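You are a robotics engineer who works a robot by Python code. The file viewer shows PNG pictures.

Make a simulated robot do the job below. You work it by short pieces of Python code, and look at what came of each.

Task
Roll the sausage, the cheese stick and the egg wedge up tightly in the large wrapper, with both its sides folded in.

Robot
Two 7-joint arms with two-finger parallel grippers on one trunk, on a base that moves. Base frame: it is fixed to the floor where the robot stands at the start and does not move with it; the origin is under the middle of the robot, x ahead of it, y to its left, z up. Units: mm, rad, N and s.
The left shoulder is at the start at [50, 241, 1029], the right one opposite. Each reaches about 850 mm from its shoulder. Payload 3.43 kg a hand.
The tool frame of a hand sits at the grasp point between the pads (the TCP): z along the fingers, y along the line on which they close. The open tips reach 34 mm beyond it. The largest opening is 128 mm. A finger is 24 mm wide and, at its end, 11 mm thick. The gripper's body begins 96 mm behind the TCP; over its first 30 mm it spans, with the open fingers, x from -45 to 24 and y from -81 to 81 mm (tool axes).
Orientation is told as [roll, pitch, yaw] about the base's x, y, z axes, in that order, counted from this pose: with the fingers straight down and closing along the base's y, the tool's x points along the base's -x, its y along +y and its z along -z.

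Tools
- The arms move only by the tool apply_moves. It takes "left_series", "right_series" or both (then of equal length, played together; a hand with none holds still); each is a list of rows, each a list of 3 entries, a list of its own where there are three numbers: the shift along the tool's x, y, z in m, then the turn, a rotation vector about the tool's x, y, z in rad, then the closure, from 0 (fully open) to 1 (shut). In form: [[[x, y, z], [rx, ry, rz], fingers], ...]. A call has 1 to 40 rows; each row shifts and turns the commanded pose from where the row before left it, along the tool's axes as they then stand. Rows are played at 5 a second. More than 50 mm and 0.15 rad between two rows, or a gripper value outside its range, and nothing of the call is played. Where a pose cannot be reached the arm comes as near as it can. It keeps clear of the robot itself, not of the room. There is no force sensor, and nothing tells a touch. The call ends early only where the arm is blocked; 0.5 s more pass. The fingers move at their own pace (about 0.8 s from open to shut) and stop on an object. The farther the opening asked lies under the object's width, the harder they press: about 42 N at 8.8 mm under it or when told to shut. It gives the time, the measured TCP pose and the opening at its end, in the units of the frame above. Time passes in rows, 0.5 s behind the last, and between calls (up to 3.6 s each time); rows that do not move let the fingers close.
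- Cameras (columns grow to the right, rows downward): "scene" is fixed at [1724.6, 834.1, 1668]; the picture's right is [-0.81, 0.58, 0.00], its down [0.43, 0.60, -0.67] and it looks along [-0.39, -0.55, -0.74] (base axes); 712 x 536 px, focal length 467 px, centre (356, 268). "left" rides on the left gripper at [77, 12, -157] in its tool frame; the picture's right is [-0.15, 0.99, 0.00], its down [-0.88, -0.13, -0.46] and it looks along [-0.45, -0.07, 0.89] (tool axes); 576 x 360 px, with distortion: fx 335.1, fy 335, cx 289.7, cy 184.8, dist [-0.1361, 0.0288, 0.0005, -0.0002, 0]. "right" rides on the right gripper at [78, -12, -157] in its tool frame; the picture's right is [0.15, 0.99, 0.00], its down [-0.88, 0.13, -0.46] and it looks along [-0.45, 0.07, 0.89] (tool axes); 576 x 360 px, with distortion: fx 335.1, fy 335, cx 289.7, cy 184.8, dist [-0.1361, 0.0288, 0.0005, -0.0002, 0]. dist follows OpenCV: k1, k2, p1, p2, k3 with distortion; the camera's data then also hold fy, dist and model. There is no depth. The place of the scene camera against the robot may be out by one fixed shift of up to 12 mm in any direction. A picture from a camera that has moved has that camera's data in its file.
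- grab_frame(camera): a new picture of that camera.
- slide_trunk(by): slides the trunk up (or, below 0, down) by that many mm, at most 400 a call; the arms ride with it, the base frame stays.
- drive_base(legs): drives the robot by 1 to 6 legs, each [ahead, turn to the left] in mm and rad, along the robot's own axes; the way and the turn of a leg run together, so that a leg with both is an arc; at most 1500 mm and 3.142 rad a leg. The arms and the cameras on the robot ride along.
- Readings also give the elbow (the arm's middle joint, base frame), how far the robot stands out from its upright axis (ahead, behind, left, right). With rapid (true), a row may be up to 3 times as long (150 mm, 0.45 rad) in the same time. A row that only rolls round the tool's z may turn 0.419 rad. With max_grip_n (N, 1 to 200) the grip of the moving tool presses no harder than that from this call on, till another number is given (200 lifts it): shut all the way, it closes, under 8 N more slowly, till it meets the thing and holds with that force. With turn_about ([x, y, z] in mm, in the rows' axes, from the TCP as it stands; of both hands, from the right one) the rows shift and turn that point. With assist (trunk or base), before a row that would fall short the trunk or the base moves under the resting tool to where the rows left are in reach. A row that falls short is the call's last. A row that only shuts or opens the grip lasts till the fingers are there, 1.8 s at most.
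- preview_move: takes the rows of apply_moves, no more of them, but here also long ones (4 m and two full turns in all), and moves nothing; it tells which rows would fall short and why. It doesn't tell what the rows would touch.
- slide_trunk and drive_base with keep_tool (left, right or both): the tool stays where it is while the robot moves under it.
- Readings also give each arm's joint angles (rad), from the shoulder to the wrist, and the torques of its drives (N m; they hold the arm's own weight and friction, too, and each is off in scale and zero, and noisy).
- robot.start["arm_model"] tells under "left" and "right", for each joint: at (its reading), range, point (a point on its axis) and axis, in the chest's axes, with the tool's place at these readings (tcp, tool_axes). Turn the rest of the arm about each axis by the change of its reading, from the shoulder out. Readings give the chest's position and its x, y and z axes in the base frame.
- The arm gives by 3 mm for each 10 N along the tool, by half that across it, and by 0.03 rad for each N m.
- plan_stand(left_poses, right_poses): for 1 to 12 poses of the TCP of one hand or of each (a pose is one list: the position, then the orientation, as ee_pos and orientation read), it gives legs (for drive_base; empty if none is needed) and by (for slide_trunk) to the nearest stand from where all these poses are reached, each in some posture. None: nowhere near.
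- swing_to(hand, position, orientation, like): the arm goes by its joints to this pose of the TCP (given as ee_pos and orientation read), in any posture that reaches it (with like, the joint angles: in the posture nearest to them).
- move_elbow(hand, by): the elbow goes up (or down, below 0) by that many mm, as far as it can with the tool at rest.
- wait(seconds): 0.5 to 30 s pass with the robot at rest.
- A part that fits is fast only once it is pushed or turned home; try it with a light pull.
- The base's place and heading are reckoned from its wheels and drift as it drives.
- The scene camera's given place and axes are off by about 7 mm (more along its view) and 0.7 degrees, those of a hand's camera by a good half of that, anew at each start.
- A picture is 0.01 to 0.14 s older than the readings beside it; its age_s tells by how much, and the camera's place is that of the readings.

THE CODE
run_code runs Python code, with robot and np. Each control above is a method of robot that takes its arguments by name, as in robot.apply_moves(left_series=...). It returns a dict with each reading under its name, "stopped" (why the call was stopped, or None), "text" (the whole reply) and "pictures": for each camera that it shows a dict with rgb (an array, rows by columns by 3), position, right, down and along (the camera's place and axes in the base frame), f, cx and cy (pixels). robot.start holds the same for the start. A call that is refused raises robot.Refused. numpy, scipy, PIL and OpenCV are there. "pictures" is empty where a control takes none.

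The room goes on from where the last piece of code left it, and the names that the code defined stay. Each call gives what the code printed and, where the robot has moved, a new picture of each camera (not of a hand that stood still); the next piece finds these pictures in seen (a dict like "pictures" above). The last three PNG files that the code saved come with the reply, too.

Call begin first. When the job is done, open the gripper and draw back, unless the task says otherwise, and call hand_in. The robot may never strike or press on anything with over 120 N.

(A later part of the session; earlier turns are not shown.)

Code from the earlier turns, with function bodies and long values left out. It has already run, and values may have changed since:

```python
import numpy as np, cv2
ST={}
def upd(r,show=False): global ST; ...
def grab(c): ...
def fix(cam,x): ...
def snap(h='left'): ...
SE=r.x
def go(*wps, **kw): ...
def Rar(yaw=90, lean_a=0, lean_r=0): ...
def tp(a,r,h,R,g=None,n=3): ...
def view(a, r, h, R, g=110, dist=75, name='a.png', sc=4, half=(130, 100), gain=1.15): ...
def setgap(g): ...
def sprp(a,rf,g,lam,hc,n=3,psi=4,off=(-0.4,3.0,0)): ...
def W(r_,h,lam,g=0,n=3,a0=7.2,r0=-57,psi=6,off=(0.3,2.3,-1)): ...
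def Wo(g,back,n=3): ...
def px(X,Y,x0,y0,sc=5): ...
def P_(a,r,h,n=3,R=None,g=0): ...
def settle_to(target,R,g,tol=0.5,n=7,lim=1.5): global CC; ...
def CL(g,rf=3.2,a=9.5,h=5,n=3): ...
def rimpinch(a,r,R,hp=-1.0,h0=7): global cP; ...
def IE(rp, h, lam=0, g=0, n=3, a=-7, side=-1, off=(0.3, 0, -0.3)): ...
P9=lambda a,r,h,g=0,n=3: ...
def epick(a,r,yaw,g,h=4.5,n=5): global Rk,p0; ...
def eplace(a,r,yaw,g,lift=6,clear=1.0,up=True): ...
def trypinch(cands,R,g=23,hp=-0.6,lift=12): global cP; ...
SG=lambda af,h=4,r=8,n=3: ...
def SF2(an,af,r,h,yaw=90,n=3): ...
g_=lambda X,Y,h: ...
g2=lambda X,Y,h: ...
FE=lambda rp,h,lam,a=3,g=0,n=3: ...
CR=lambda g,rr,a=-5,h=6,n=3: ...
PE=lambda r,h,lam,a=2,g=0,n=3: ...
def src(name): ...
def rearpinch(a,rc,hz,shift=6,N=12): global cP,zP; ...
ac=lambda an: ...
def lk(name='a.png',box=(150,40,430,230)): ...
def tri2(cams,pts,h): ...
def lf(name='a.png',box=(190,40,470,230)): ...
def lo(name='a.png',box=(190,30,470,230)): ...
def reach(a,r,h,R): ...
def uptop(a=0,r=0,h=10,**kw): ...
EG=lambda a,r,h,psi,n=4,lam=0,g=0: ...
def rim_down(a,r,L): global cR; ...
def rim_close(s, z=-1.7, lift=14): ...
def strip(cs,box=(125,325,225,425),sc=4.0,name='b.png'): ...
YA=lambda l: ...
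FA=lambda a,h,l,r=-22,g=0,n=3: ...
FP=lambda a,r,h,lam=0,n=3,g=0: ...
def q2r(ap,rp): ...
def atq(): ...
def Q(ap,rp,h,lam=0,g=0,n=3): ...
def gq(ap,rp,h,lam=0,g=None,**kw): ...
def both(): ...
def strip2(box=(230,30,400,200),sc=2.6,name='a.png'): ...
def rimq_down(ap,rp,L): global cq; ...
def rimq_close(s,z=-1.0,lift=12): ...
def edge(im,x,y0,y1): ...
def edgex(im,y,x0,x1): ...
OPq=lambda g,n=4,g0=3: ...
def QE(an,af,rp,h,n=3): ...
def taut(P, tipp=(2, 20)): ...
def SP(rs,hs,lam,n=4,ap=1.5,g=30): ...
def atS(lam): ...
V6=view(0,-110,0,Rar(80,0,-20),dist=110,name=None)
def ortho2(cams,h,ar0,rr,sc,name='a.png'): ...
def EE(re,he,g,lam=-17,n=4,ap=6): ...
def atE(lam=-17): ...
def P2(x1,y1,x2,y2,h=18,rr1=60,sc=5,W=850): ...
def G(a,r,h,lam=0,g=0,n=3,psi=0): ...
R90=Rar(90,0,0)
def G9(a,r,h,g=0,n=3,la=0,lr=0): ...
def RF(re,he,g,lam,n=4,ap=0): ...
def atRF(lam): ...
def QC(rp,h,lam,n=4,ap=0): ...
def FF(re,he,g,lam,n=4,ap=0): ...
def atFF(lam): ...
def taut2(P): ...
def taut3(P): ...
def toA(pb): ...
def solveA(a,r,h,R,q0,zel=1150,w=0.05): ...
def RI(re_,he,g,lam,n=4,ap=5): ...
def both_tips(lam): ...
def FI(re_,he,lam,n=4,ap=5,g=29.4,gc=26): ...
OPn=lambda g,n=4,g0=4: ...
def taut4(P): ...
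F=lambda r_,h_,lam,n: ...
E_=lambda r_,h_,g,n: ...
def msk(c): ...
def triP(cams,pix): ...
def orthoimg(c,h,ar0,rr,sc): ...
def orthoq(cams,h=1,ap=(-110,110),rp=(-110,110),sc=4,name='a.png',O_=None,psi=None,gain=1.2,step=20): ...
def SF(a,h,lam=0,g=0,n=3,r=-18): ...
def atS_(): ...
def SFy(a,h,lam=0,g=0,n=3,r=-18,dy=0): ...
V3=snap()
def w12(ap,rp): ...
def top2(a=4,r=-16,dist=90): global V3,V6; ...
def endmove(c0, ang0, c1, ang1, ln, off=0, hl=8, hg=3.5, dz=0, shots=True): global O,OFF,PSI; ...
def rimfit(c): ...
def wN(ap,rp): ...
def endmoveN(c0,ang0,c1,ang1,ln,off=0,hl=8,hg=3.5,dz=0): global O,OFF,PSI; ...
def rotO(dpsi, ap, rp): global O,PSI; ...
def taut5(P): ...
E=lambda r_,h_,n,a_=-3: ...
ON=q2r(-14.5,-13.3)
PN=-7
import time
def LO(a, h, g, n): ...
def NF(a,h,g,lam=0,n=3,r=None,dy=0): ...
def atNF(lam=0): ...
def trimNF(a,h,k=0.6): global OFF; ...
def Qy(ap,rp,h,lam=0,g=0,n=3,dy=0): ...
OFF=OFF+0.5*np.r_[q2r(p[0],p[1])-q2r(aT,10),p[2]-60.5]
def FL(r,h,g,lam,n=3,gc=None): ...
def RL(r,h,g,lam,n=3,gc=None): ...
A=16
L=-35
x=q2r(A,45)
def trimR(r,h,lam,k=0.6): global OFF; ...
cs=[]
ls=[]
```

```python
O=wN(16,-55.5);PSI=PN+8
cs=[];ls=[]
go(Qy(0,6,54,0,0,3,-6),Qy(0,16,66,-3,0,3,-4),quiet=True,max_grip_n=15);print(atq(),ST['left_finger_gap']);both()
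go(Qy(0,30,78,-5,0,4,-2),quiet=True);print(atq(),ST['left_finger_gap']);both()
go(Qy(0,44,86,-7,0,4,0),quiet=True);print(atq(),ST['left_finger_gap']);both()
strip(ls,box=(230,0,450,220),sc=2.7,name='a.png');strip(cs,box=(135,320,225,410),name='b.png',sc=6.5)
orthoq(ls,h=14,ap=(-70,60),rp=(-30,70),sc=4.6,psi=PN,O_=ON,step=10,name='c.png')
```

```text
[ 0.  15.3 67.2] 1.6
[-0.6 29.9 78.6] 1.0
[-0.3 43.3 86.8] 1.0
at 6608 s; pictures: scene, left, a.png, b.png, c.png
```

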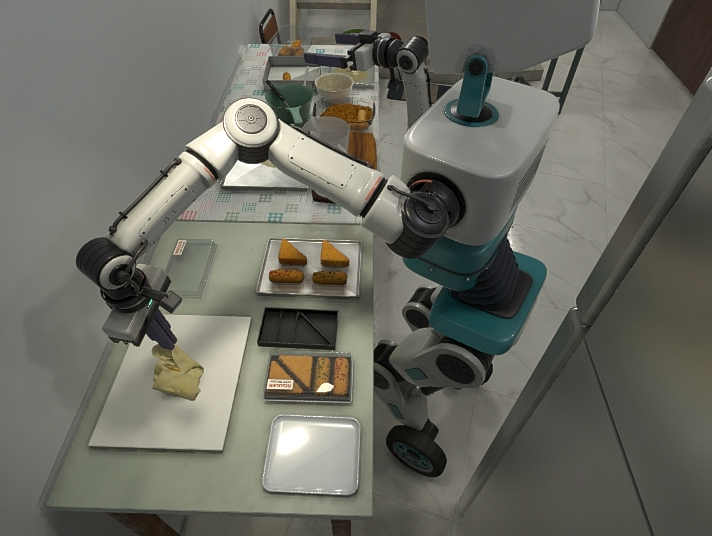

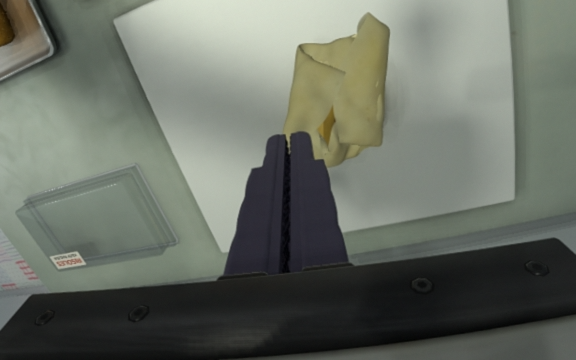

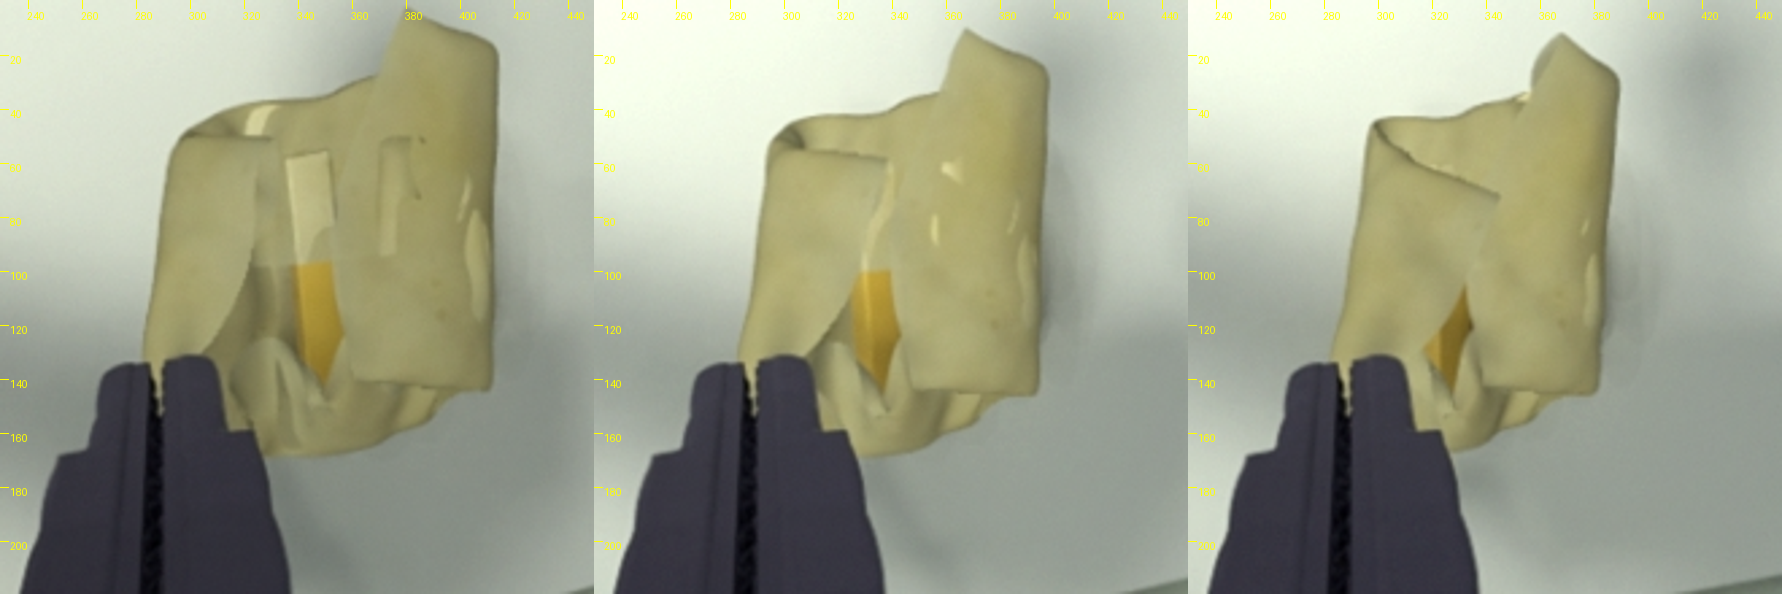

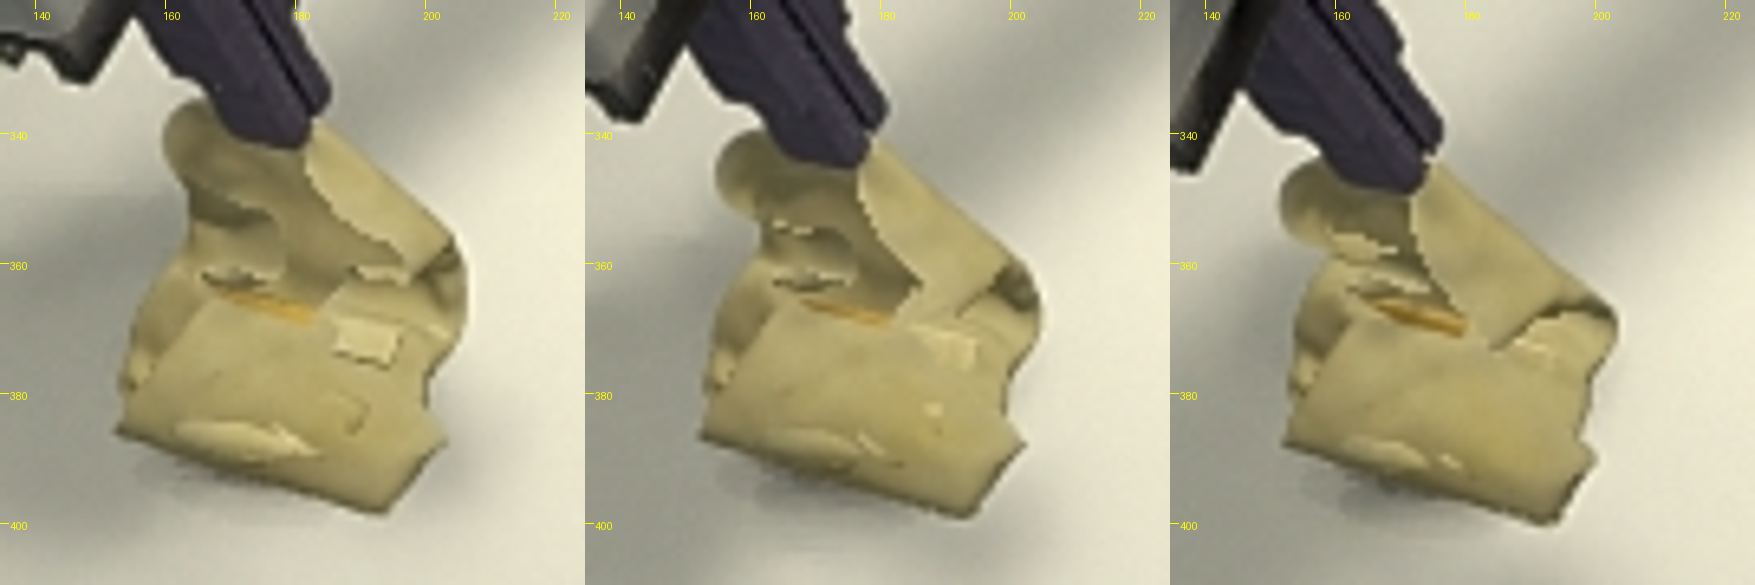

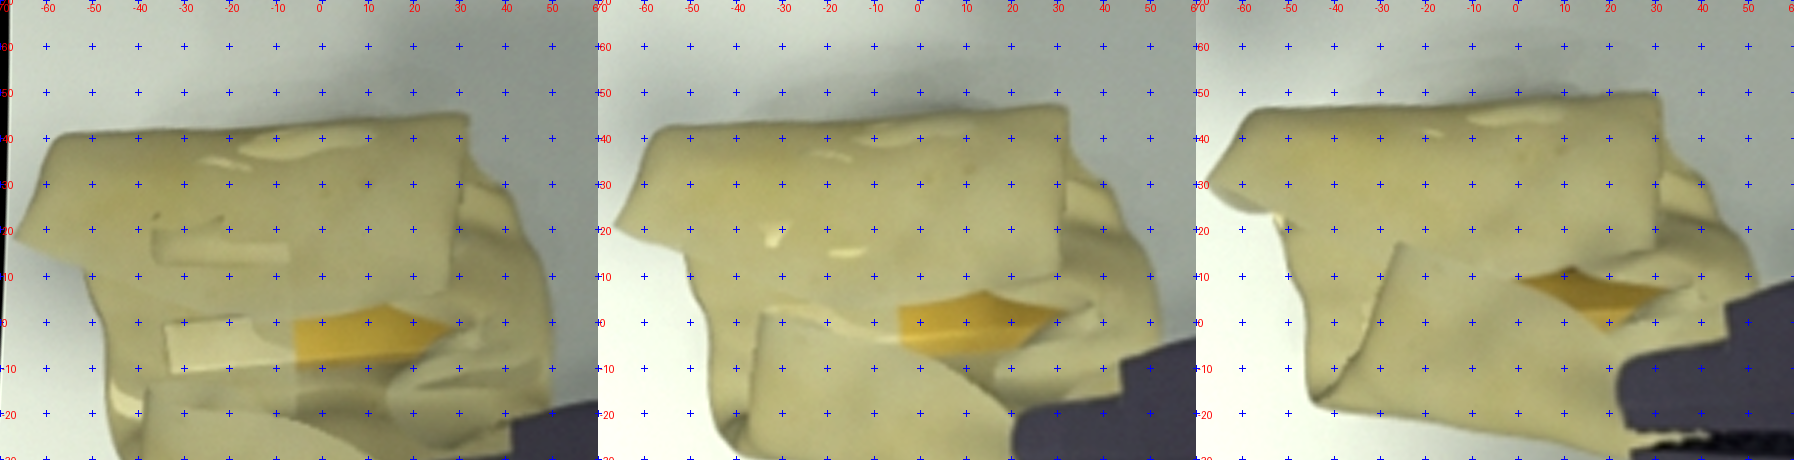

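```python
cs=[];ls=[]
go(Qy(0,52,92,-5,0,3,0),quiet=True,max_grip_n=15);print(atq(),ST['left_finger_gap']);both()
go(Qy(0,58,98,-3,0,3,0),quiet=True);print(atq(),ST['left_finger_gap']);both()
strip(ls,box=(230,0,450,220),sc=3.5,name='a.png');strip(cs,box=(135,320,225,410),name='b.png',sc=8.5)
orthoq(ls,h=14,ap=(-70,60),rp=(-30,70),sc=5.5,psi=PN,O_=ON,step=10,name='c.png')
```

```text
[-0.8 49.8 93.4] 1.0
[-1.  56.6 98.8] 1.0
at 6611 s; pictures: scene, left, a.png, b.png, c.png
```

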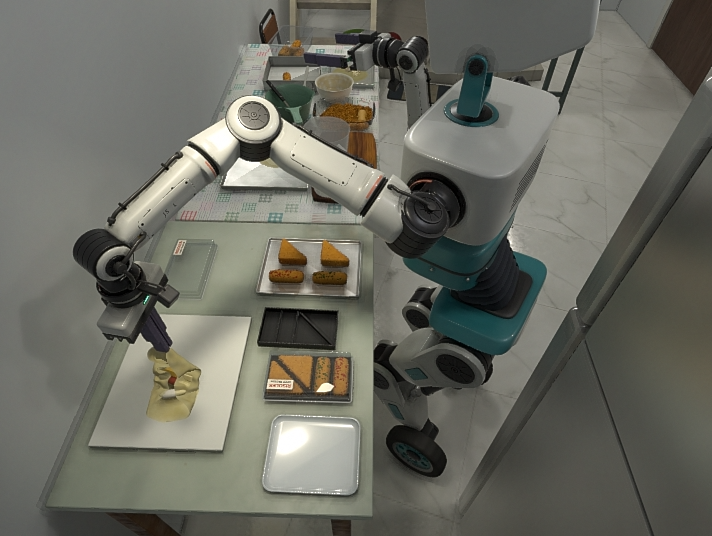

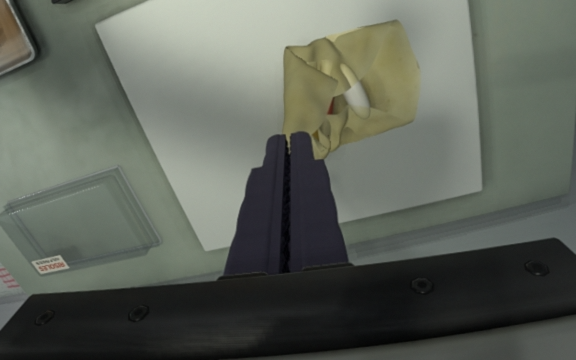

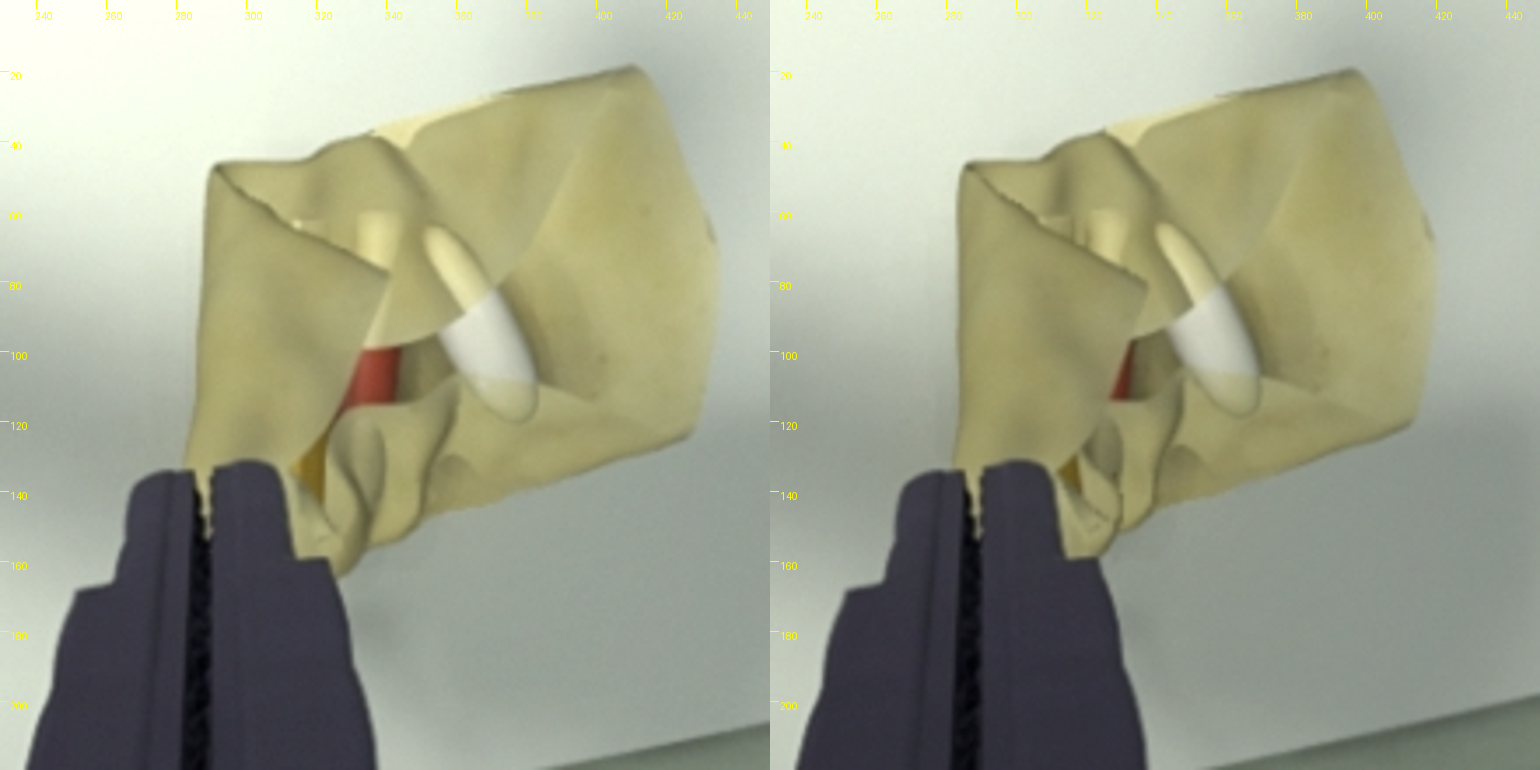

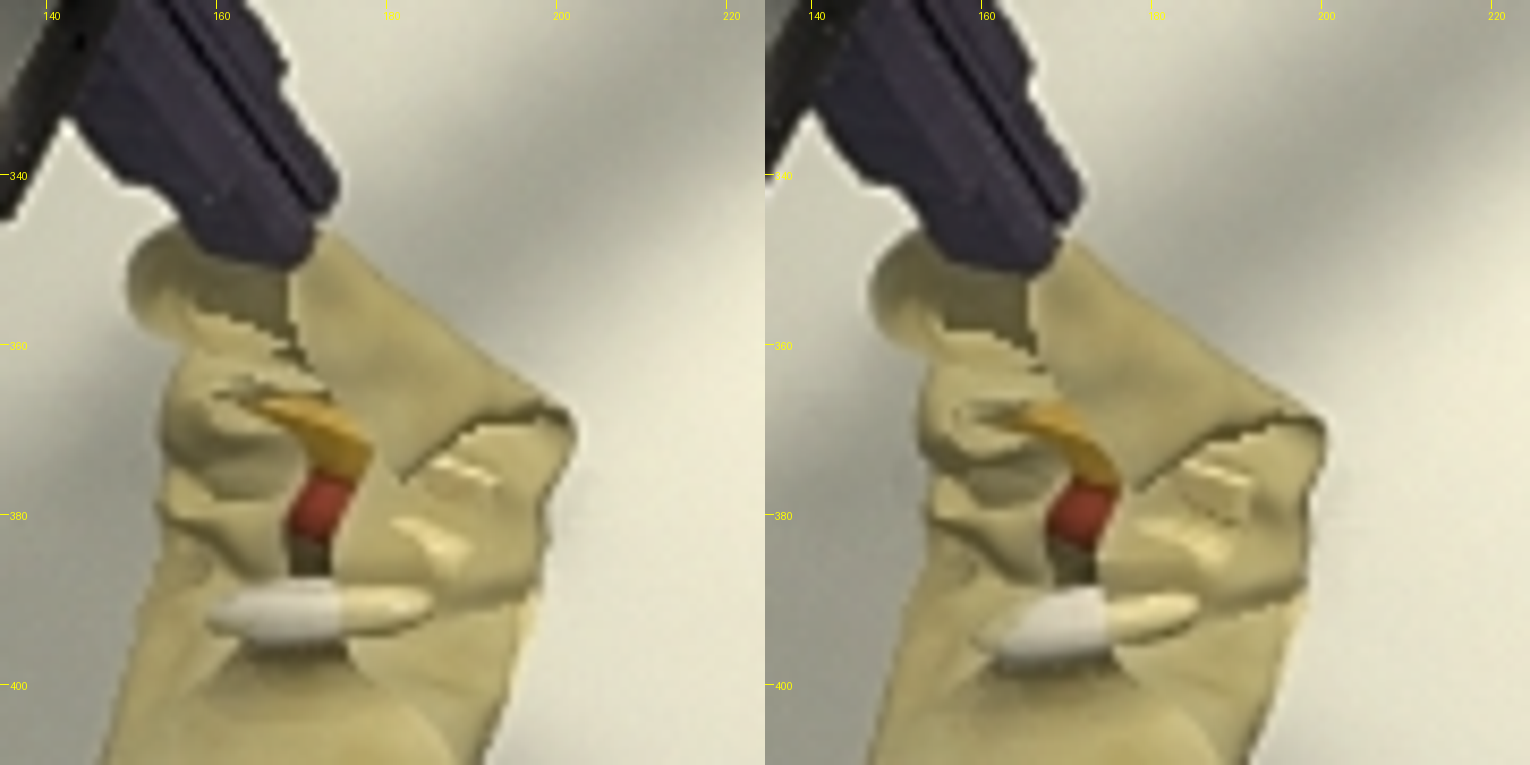

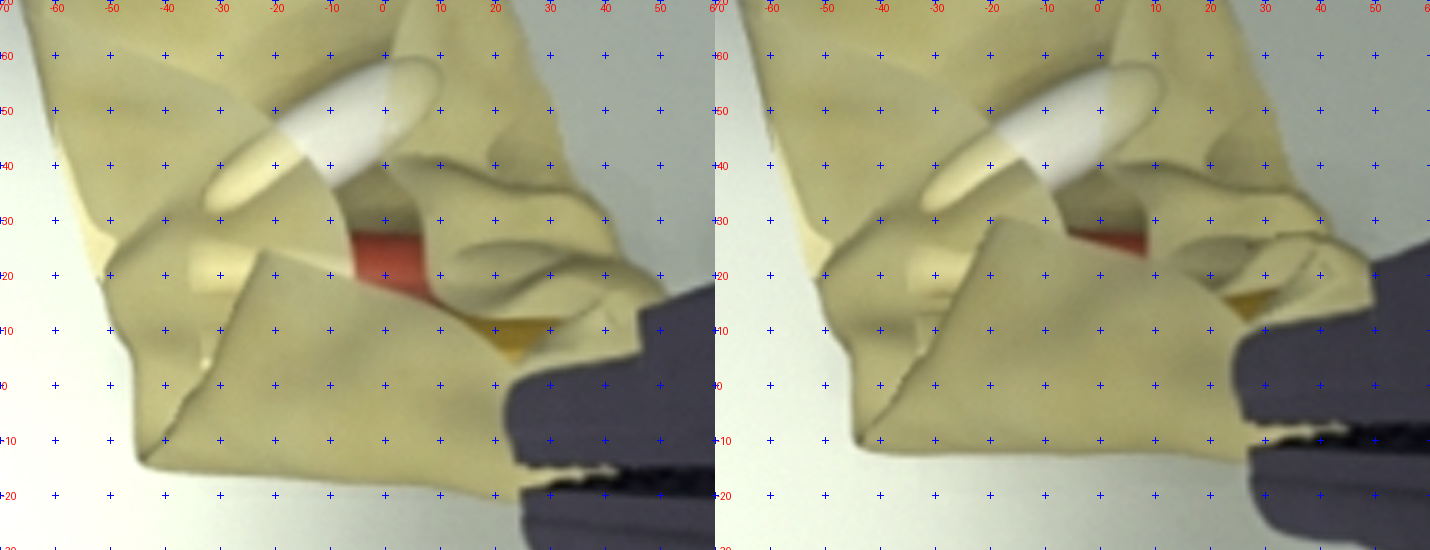

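```python
cs=[];ls=[]
go(Qy(0,44,88,-3,0,3,0),Qy(0,24,76,0,0,3,-2),Qy(0,4,58,3,0,3,-4),quiet=True,max_grip_n=15);both()
go(Qy(0,-11,39,5,0,3,-4),Qy(0,-20,20,5,0,3,-4),Qy(0,-24,6,3,0,3,-4),quiet=True);print(atq(),ST['left_finger_gap']);both()
go(Qy(0,-28,4.5,0,12,3,-4),Qy(0,-28,4.5,0,12,2,-4),quiet=True,max_grip_n=200)
go(Qy(0,-42,4.5,0,12,4,-4),Qy(0,-48,10,0,12,2,-4),Qy(0,-48,50,0,12,4,-4),quiet=True);both()
strip(cs,box=(135,320,225,425),name='b.png',sc=6)
top2(-6,-5);orthoq([V3,V6],h=8,ap=(-85,85),rp=(-95,115),sc=4.6,psi=PN,O_=ON,step=10);print(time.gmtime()[3:5])
```

```text
[ -0.8 -24.6   6.2] 1.4
(12, 45)
at 6626 s; pictures: scene, left, b.png, a.png
```

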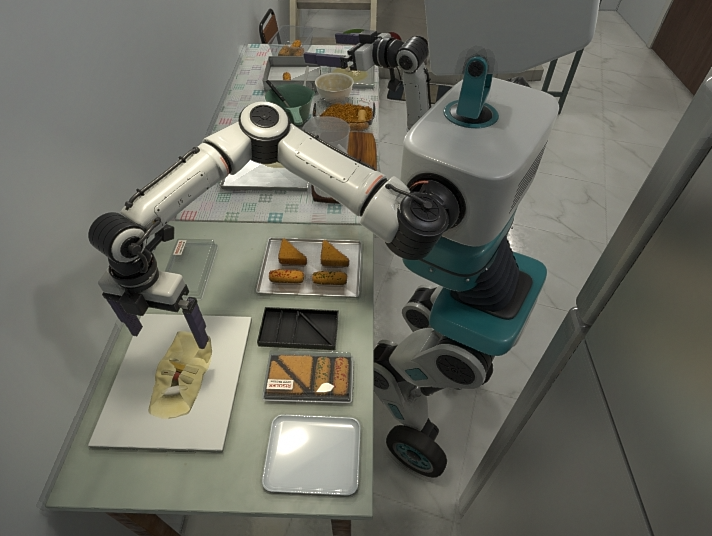

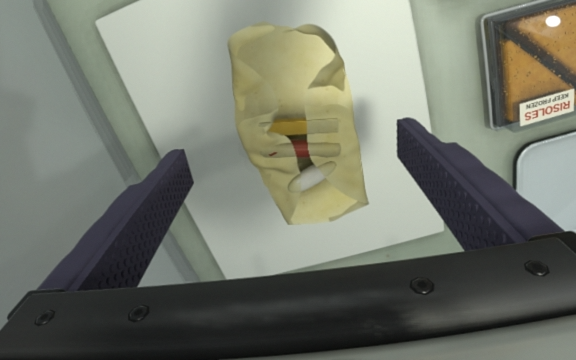

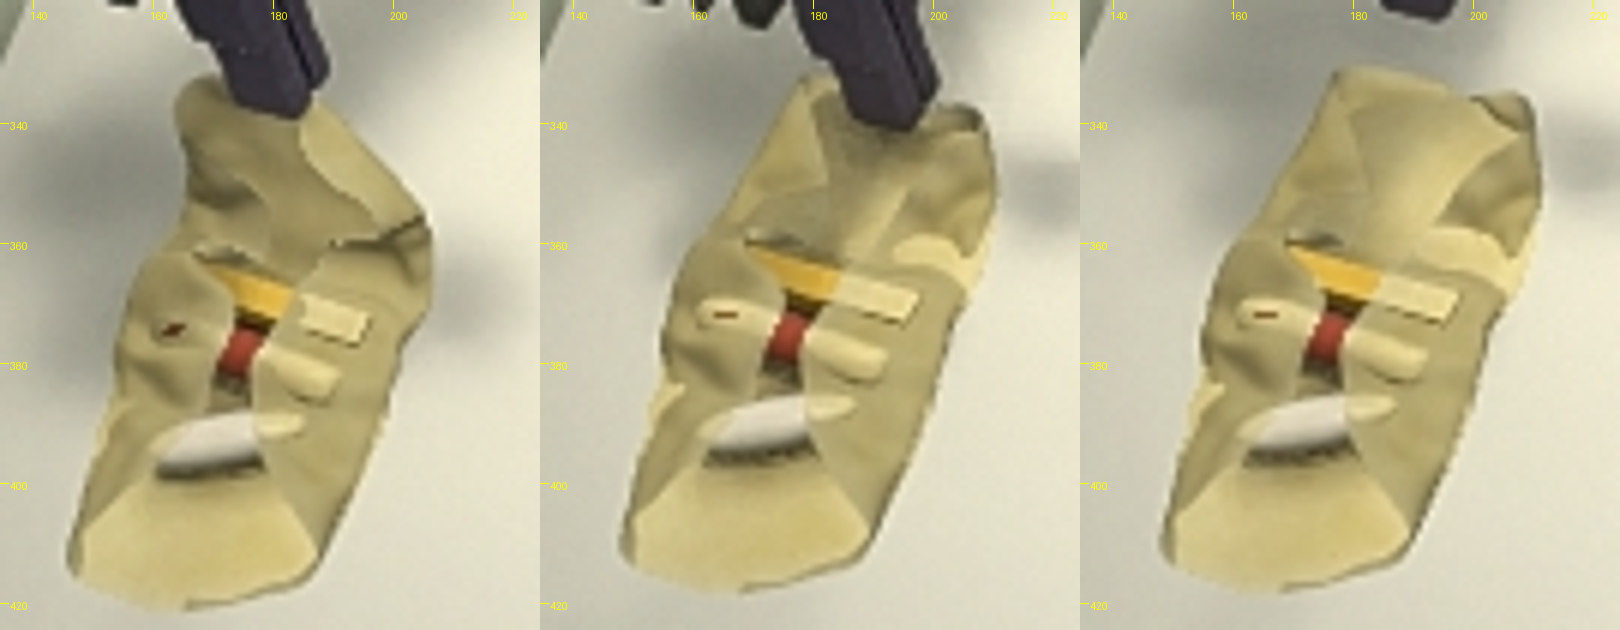

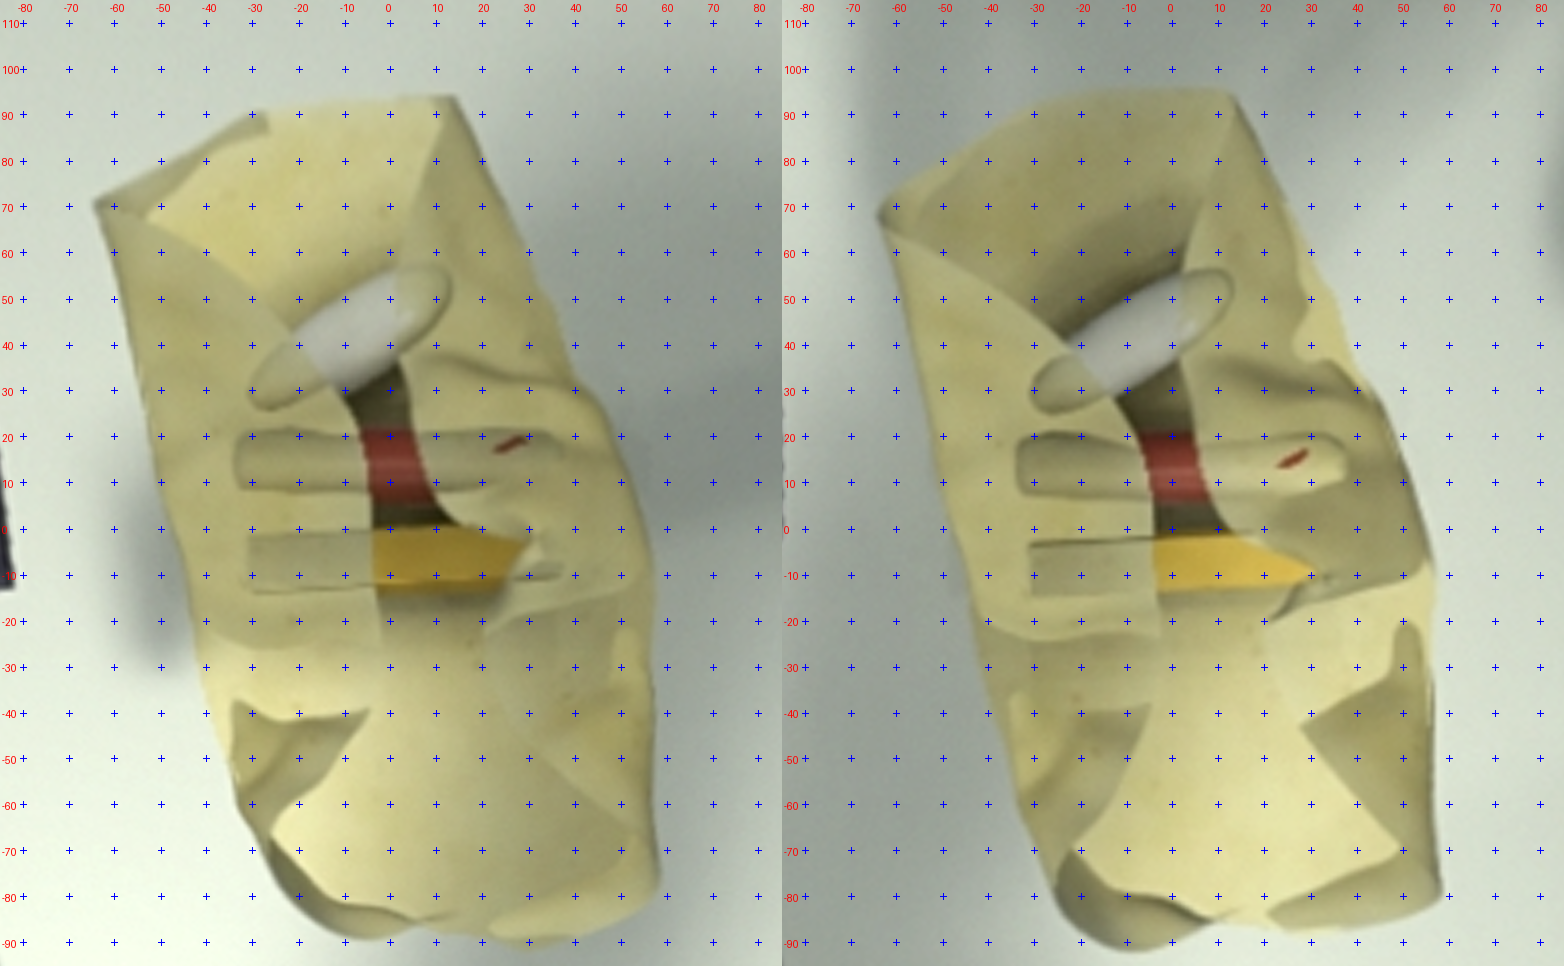

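```python
O=ON.copy();PSI=PN+90;rr=-28
go(SF(9,60,-3,20,5,rr),quiet=True,max_grip_n=200,astep=0.14);setgap(0)
gq(rr,-9,28,-3,0,n=3,it=2);gq(rr,-9,14,-3,0,n=3,it=2)
cs=[];ls=[]
go(SF(9.5,3.8,-3,0,3,rr),SF(20,3.8,-4,0,3,rr),SF(32,9,-5,0,4,rr),SF(44,15,-6,0,4,rr),quiet=True);print(np.round(atS_(),1));both()
go(SF(56,16,-6,0,4,-24),SF(66,13,-5,0,4,-12),quiet=True);print(np.round(atS_(),1));both()
go(SF(68,10,-4,0,4,5),SF(70,7,-3,0,4,20),quiet=True);print(np.round(atS_(),1));both()
strip(ls,box=(170,0,450,260),sc=2.1,name='a.png');strip(cs,box=(115,315,230,425),name='b.png',sc=5)
```

```text
gap set 0.3
at [ -3.2 -45.7  27.6] off [ 1.9 -0.6 -0.5] gap 0.3
 q [-27.4 -10.9  27.6]
at [ -5.6 -46.8  15.5] off [-0.2 -1.3 -0.2] gap 0.3
 q [-28.8  -8.6  15.5]
[ 44.7 -26.5  15.5   0.3]
[ 67.4 -12.1  11.4   0.3]
[71.2 20.3  7.7  0.3]
at 6639 s; pictures: scene, left, a.png, b.png
```

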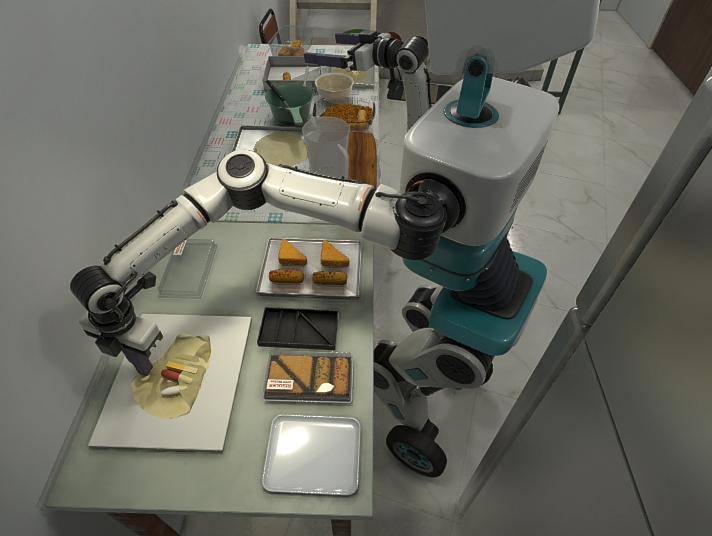

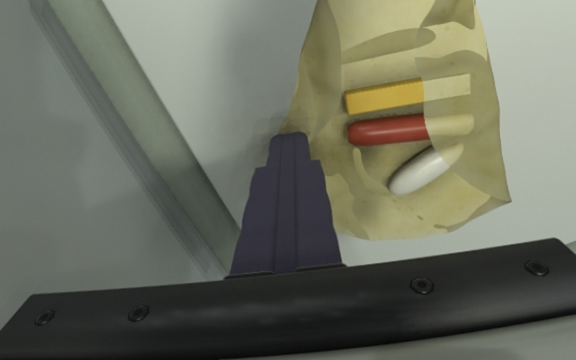

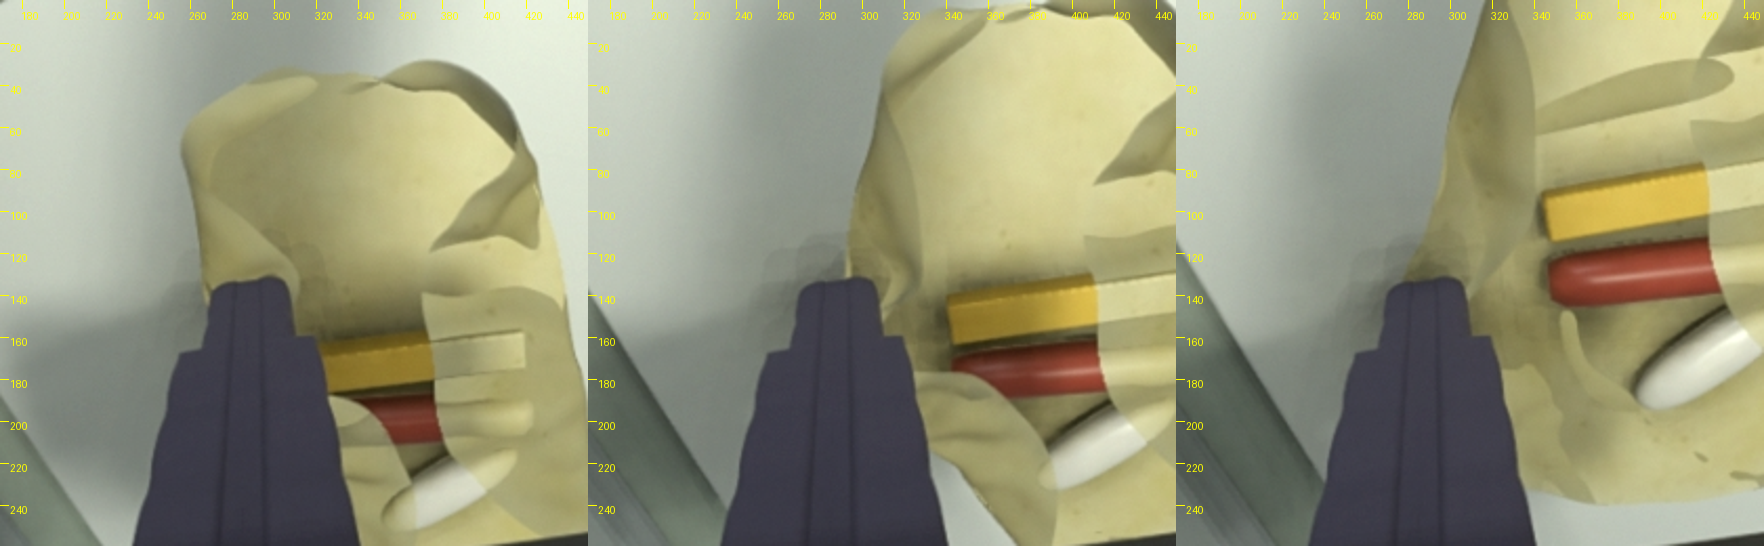

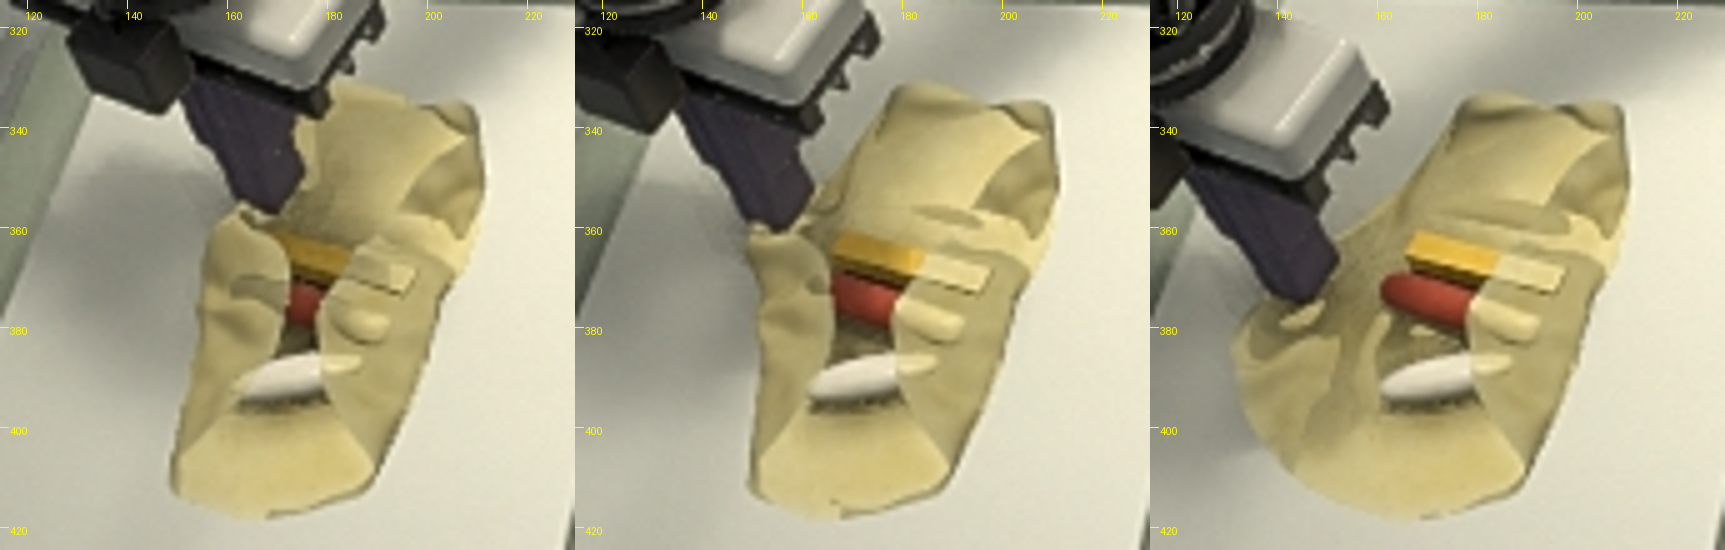

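```python
cs=[];ls=[]
go(SF(64,5,-3,0,3,12),SF(62,5,-3,0,4,-8),SF(64,7,-3,0,4,-24),SF(74,9,-3,0,4,-34),SF(86,8,-2,0,4,-36),quiet=True);print(np.round(atS_(),1));both()
go(SF(88,40,0,0,3,-34),quiet=True);both()
go(SF(10,40,3,0,6,-28),quiet=True)
gq(-28,-10,22,3,0,n=3,it=2);gq(-28,-10,12,3,0,n=3,it=2)
go(SF(10,4.2,3,0,3,-27.5),SF(-2,4.2,4,0,3,-27.5),SF(-15,9,5,0,4,-27.5),SF(-29,16,6,0,4,-27.5),quiet=True);print(np.round(atS_(),1));both()
go(SF(-44,19,8,0,4,-24),SF(-58,17,8,0,4,-12),quiet=True);print(np.round(atS_(),1));both()
strip(ls,box=(150,0,430,260),sc=1.6,name='a.png');strip(cs,box=(115,315,240,425),name='b.png',sc=3.6)
```

```text
[ 86.7 -34.    7.1   0.3]
at [ -4.7 -45.   22.5] off [-0.1 -0.1 -1.2] gap 0.3
 q [-26.9  -9.3  22.5]
at [ -3.  -46.4  12. ] off [ 1.7 -0.3 -0.3] gap 0.3
 q [-28.1 -11.2  12. ]
[-30.8 -27.8  16.3   0.3]
[-59.3 -12.2  17.    0.3]
at 6655 s; pictures: scene, left, a.png, b.png
```

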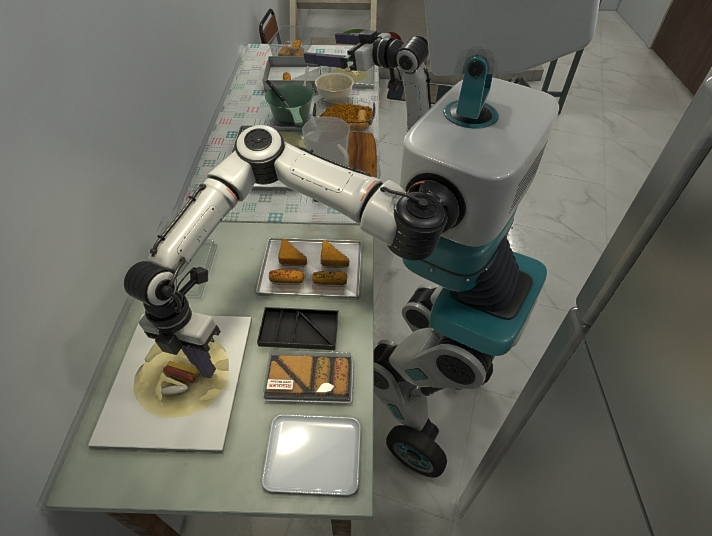

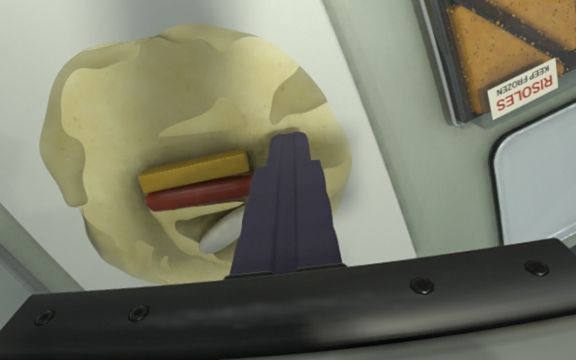

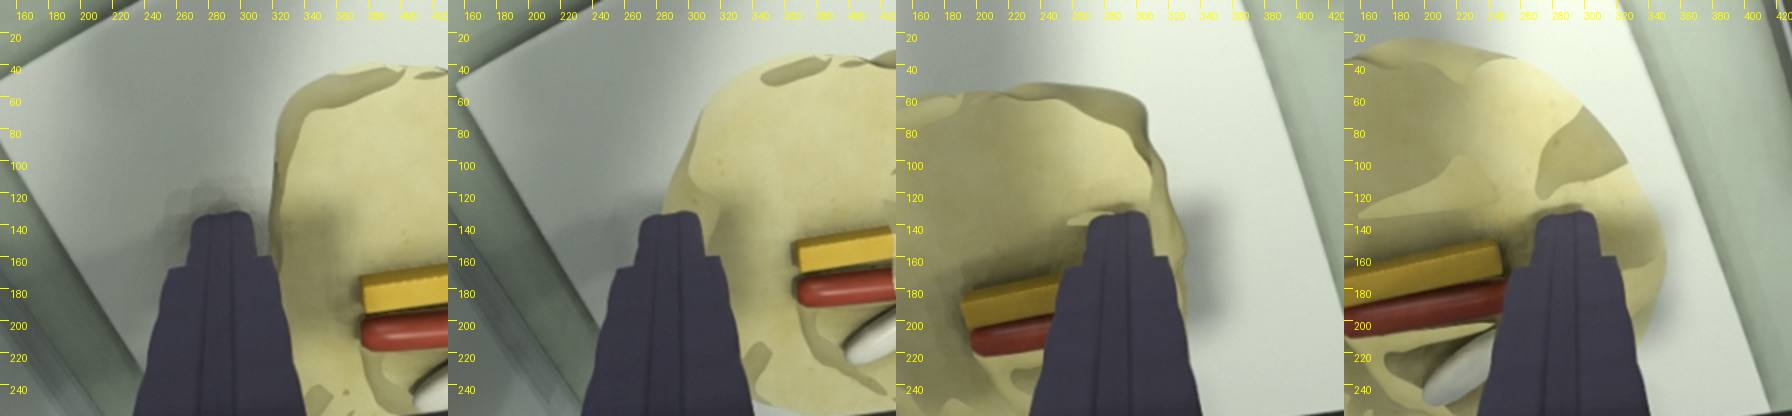

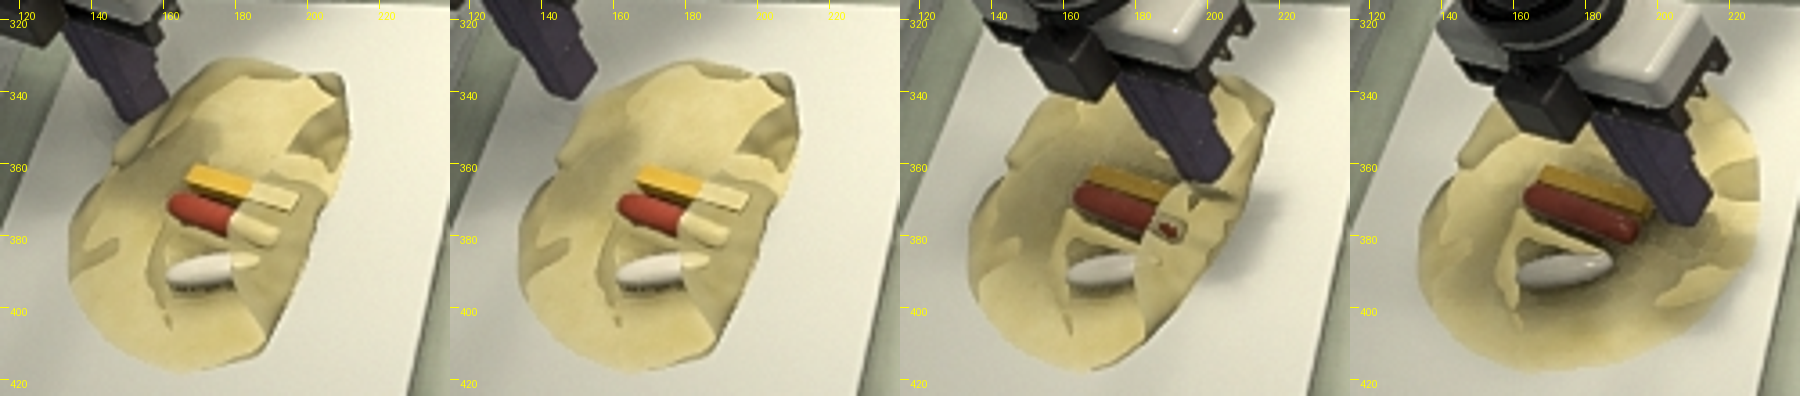

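```python
go(SF(-58,55,4,0,4,-12),quiet=True)
Vb=view(-8,-25,0,Rar(90,0,-12),g=127,dist=130,name=None);upd(robot.wait(seconds=0.5));Vb=snap();rimfit(Vb)
top2(-8,-10);orthoq([V3,V6],h=8,ap=(-60,70),rp=(-45,70),sc=6.5,psi=PN,O_=ON,step=10)
orthoq([Vb,fix(grab('scene'),SE)],h=1.3,ap=(-105,105),rp=(-105,105),sc=4,psi=PN,O_=ON,step=20,name='c.png')
print(src('endmoveN'));print(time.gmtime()[3:5])
```

```text
world [-11.45 -16.32  94.25] w12 -15.642625795581463 -3.143192153879961
('code812', "def endmoveN(c0,ang0,c1,ang1,ln,off=0,hl=8,hg=3.5,dz=0):\n    global O,PSI,OFF\n    g0=ln+14\n    O=wN(*c0);PSI=PN+90+ang0;x=q2r(off,0)\n    go(tp(x[0],x[1],60,RP(PSI,0),g0,6),quiet=True,astep=0.14,max_grip_n=200);setgap(g0)\n    gq(off,0,30,0,g0,n=3,it=2);gq(off,0,11,0,g0,n=4,it=2)\n    go(Q(off,0,hg,0,g0,4),quiet=True);both()\n    go(Q(off,0,hg,0,ln+8,3),Q(off,0,hg,0,ln+2,3),quiet=True,max_grip_n=3)\n    go(Q(off,0,hg,0,ln-7,3),Q(off,0,hg,0,ln-7,5),quiet=True,max_grip_n=3);p0=atq();g=ST['left_finger_gap'];print('grip',p0,g)\n    if abs(g-ln)>2.5: print('bad width');both();return False\n    go(Q(off,0,hg+hl,0,ln-7,5),quiet=True);both()\n    O=wN(*c1);PSI=PN+90+ang1\n    go(Q(p0[0],0,hg+hl,0,ln-7,10),quiet=True)\n    for hh in (p0[2]+7,p0[2]+4.5,p0[2]+2.5):\n        go(Q(p0[0],0,hh,0,ln-7,4 if hh>p0[2]+6 else 2),quiet=True);p=atq();OFF=OFF+np.r_[q2r(p[0],p[1])-q2r(p0[0],0),p[2]-hh]*0.6\n    go(Q(p0[0],0,p0[2]+dz,0,ln-7,3),quiet=True);print('set',atq(),'want',p0);both()\n    go(Q(p0[0],0,p0[2]+dz,0,ln+6,3),Q(p0[0],0,p0[2]+dz,0,g0,4),quiet=True,max_grip_n=20)\n    go(Q(p0[0],0,45,0,g0,5),quiet=True);return True\n")
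(12, 48)
at 6663 s; pictures: scene, left, a.png, c.png
```

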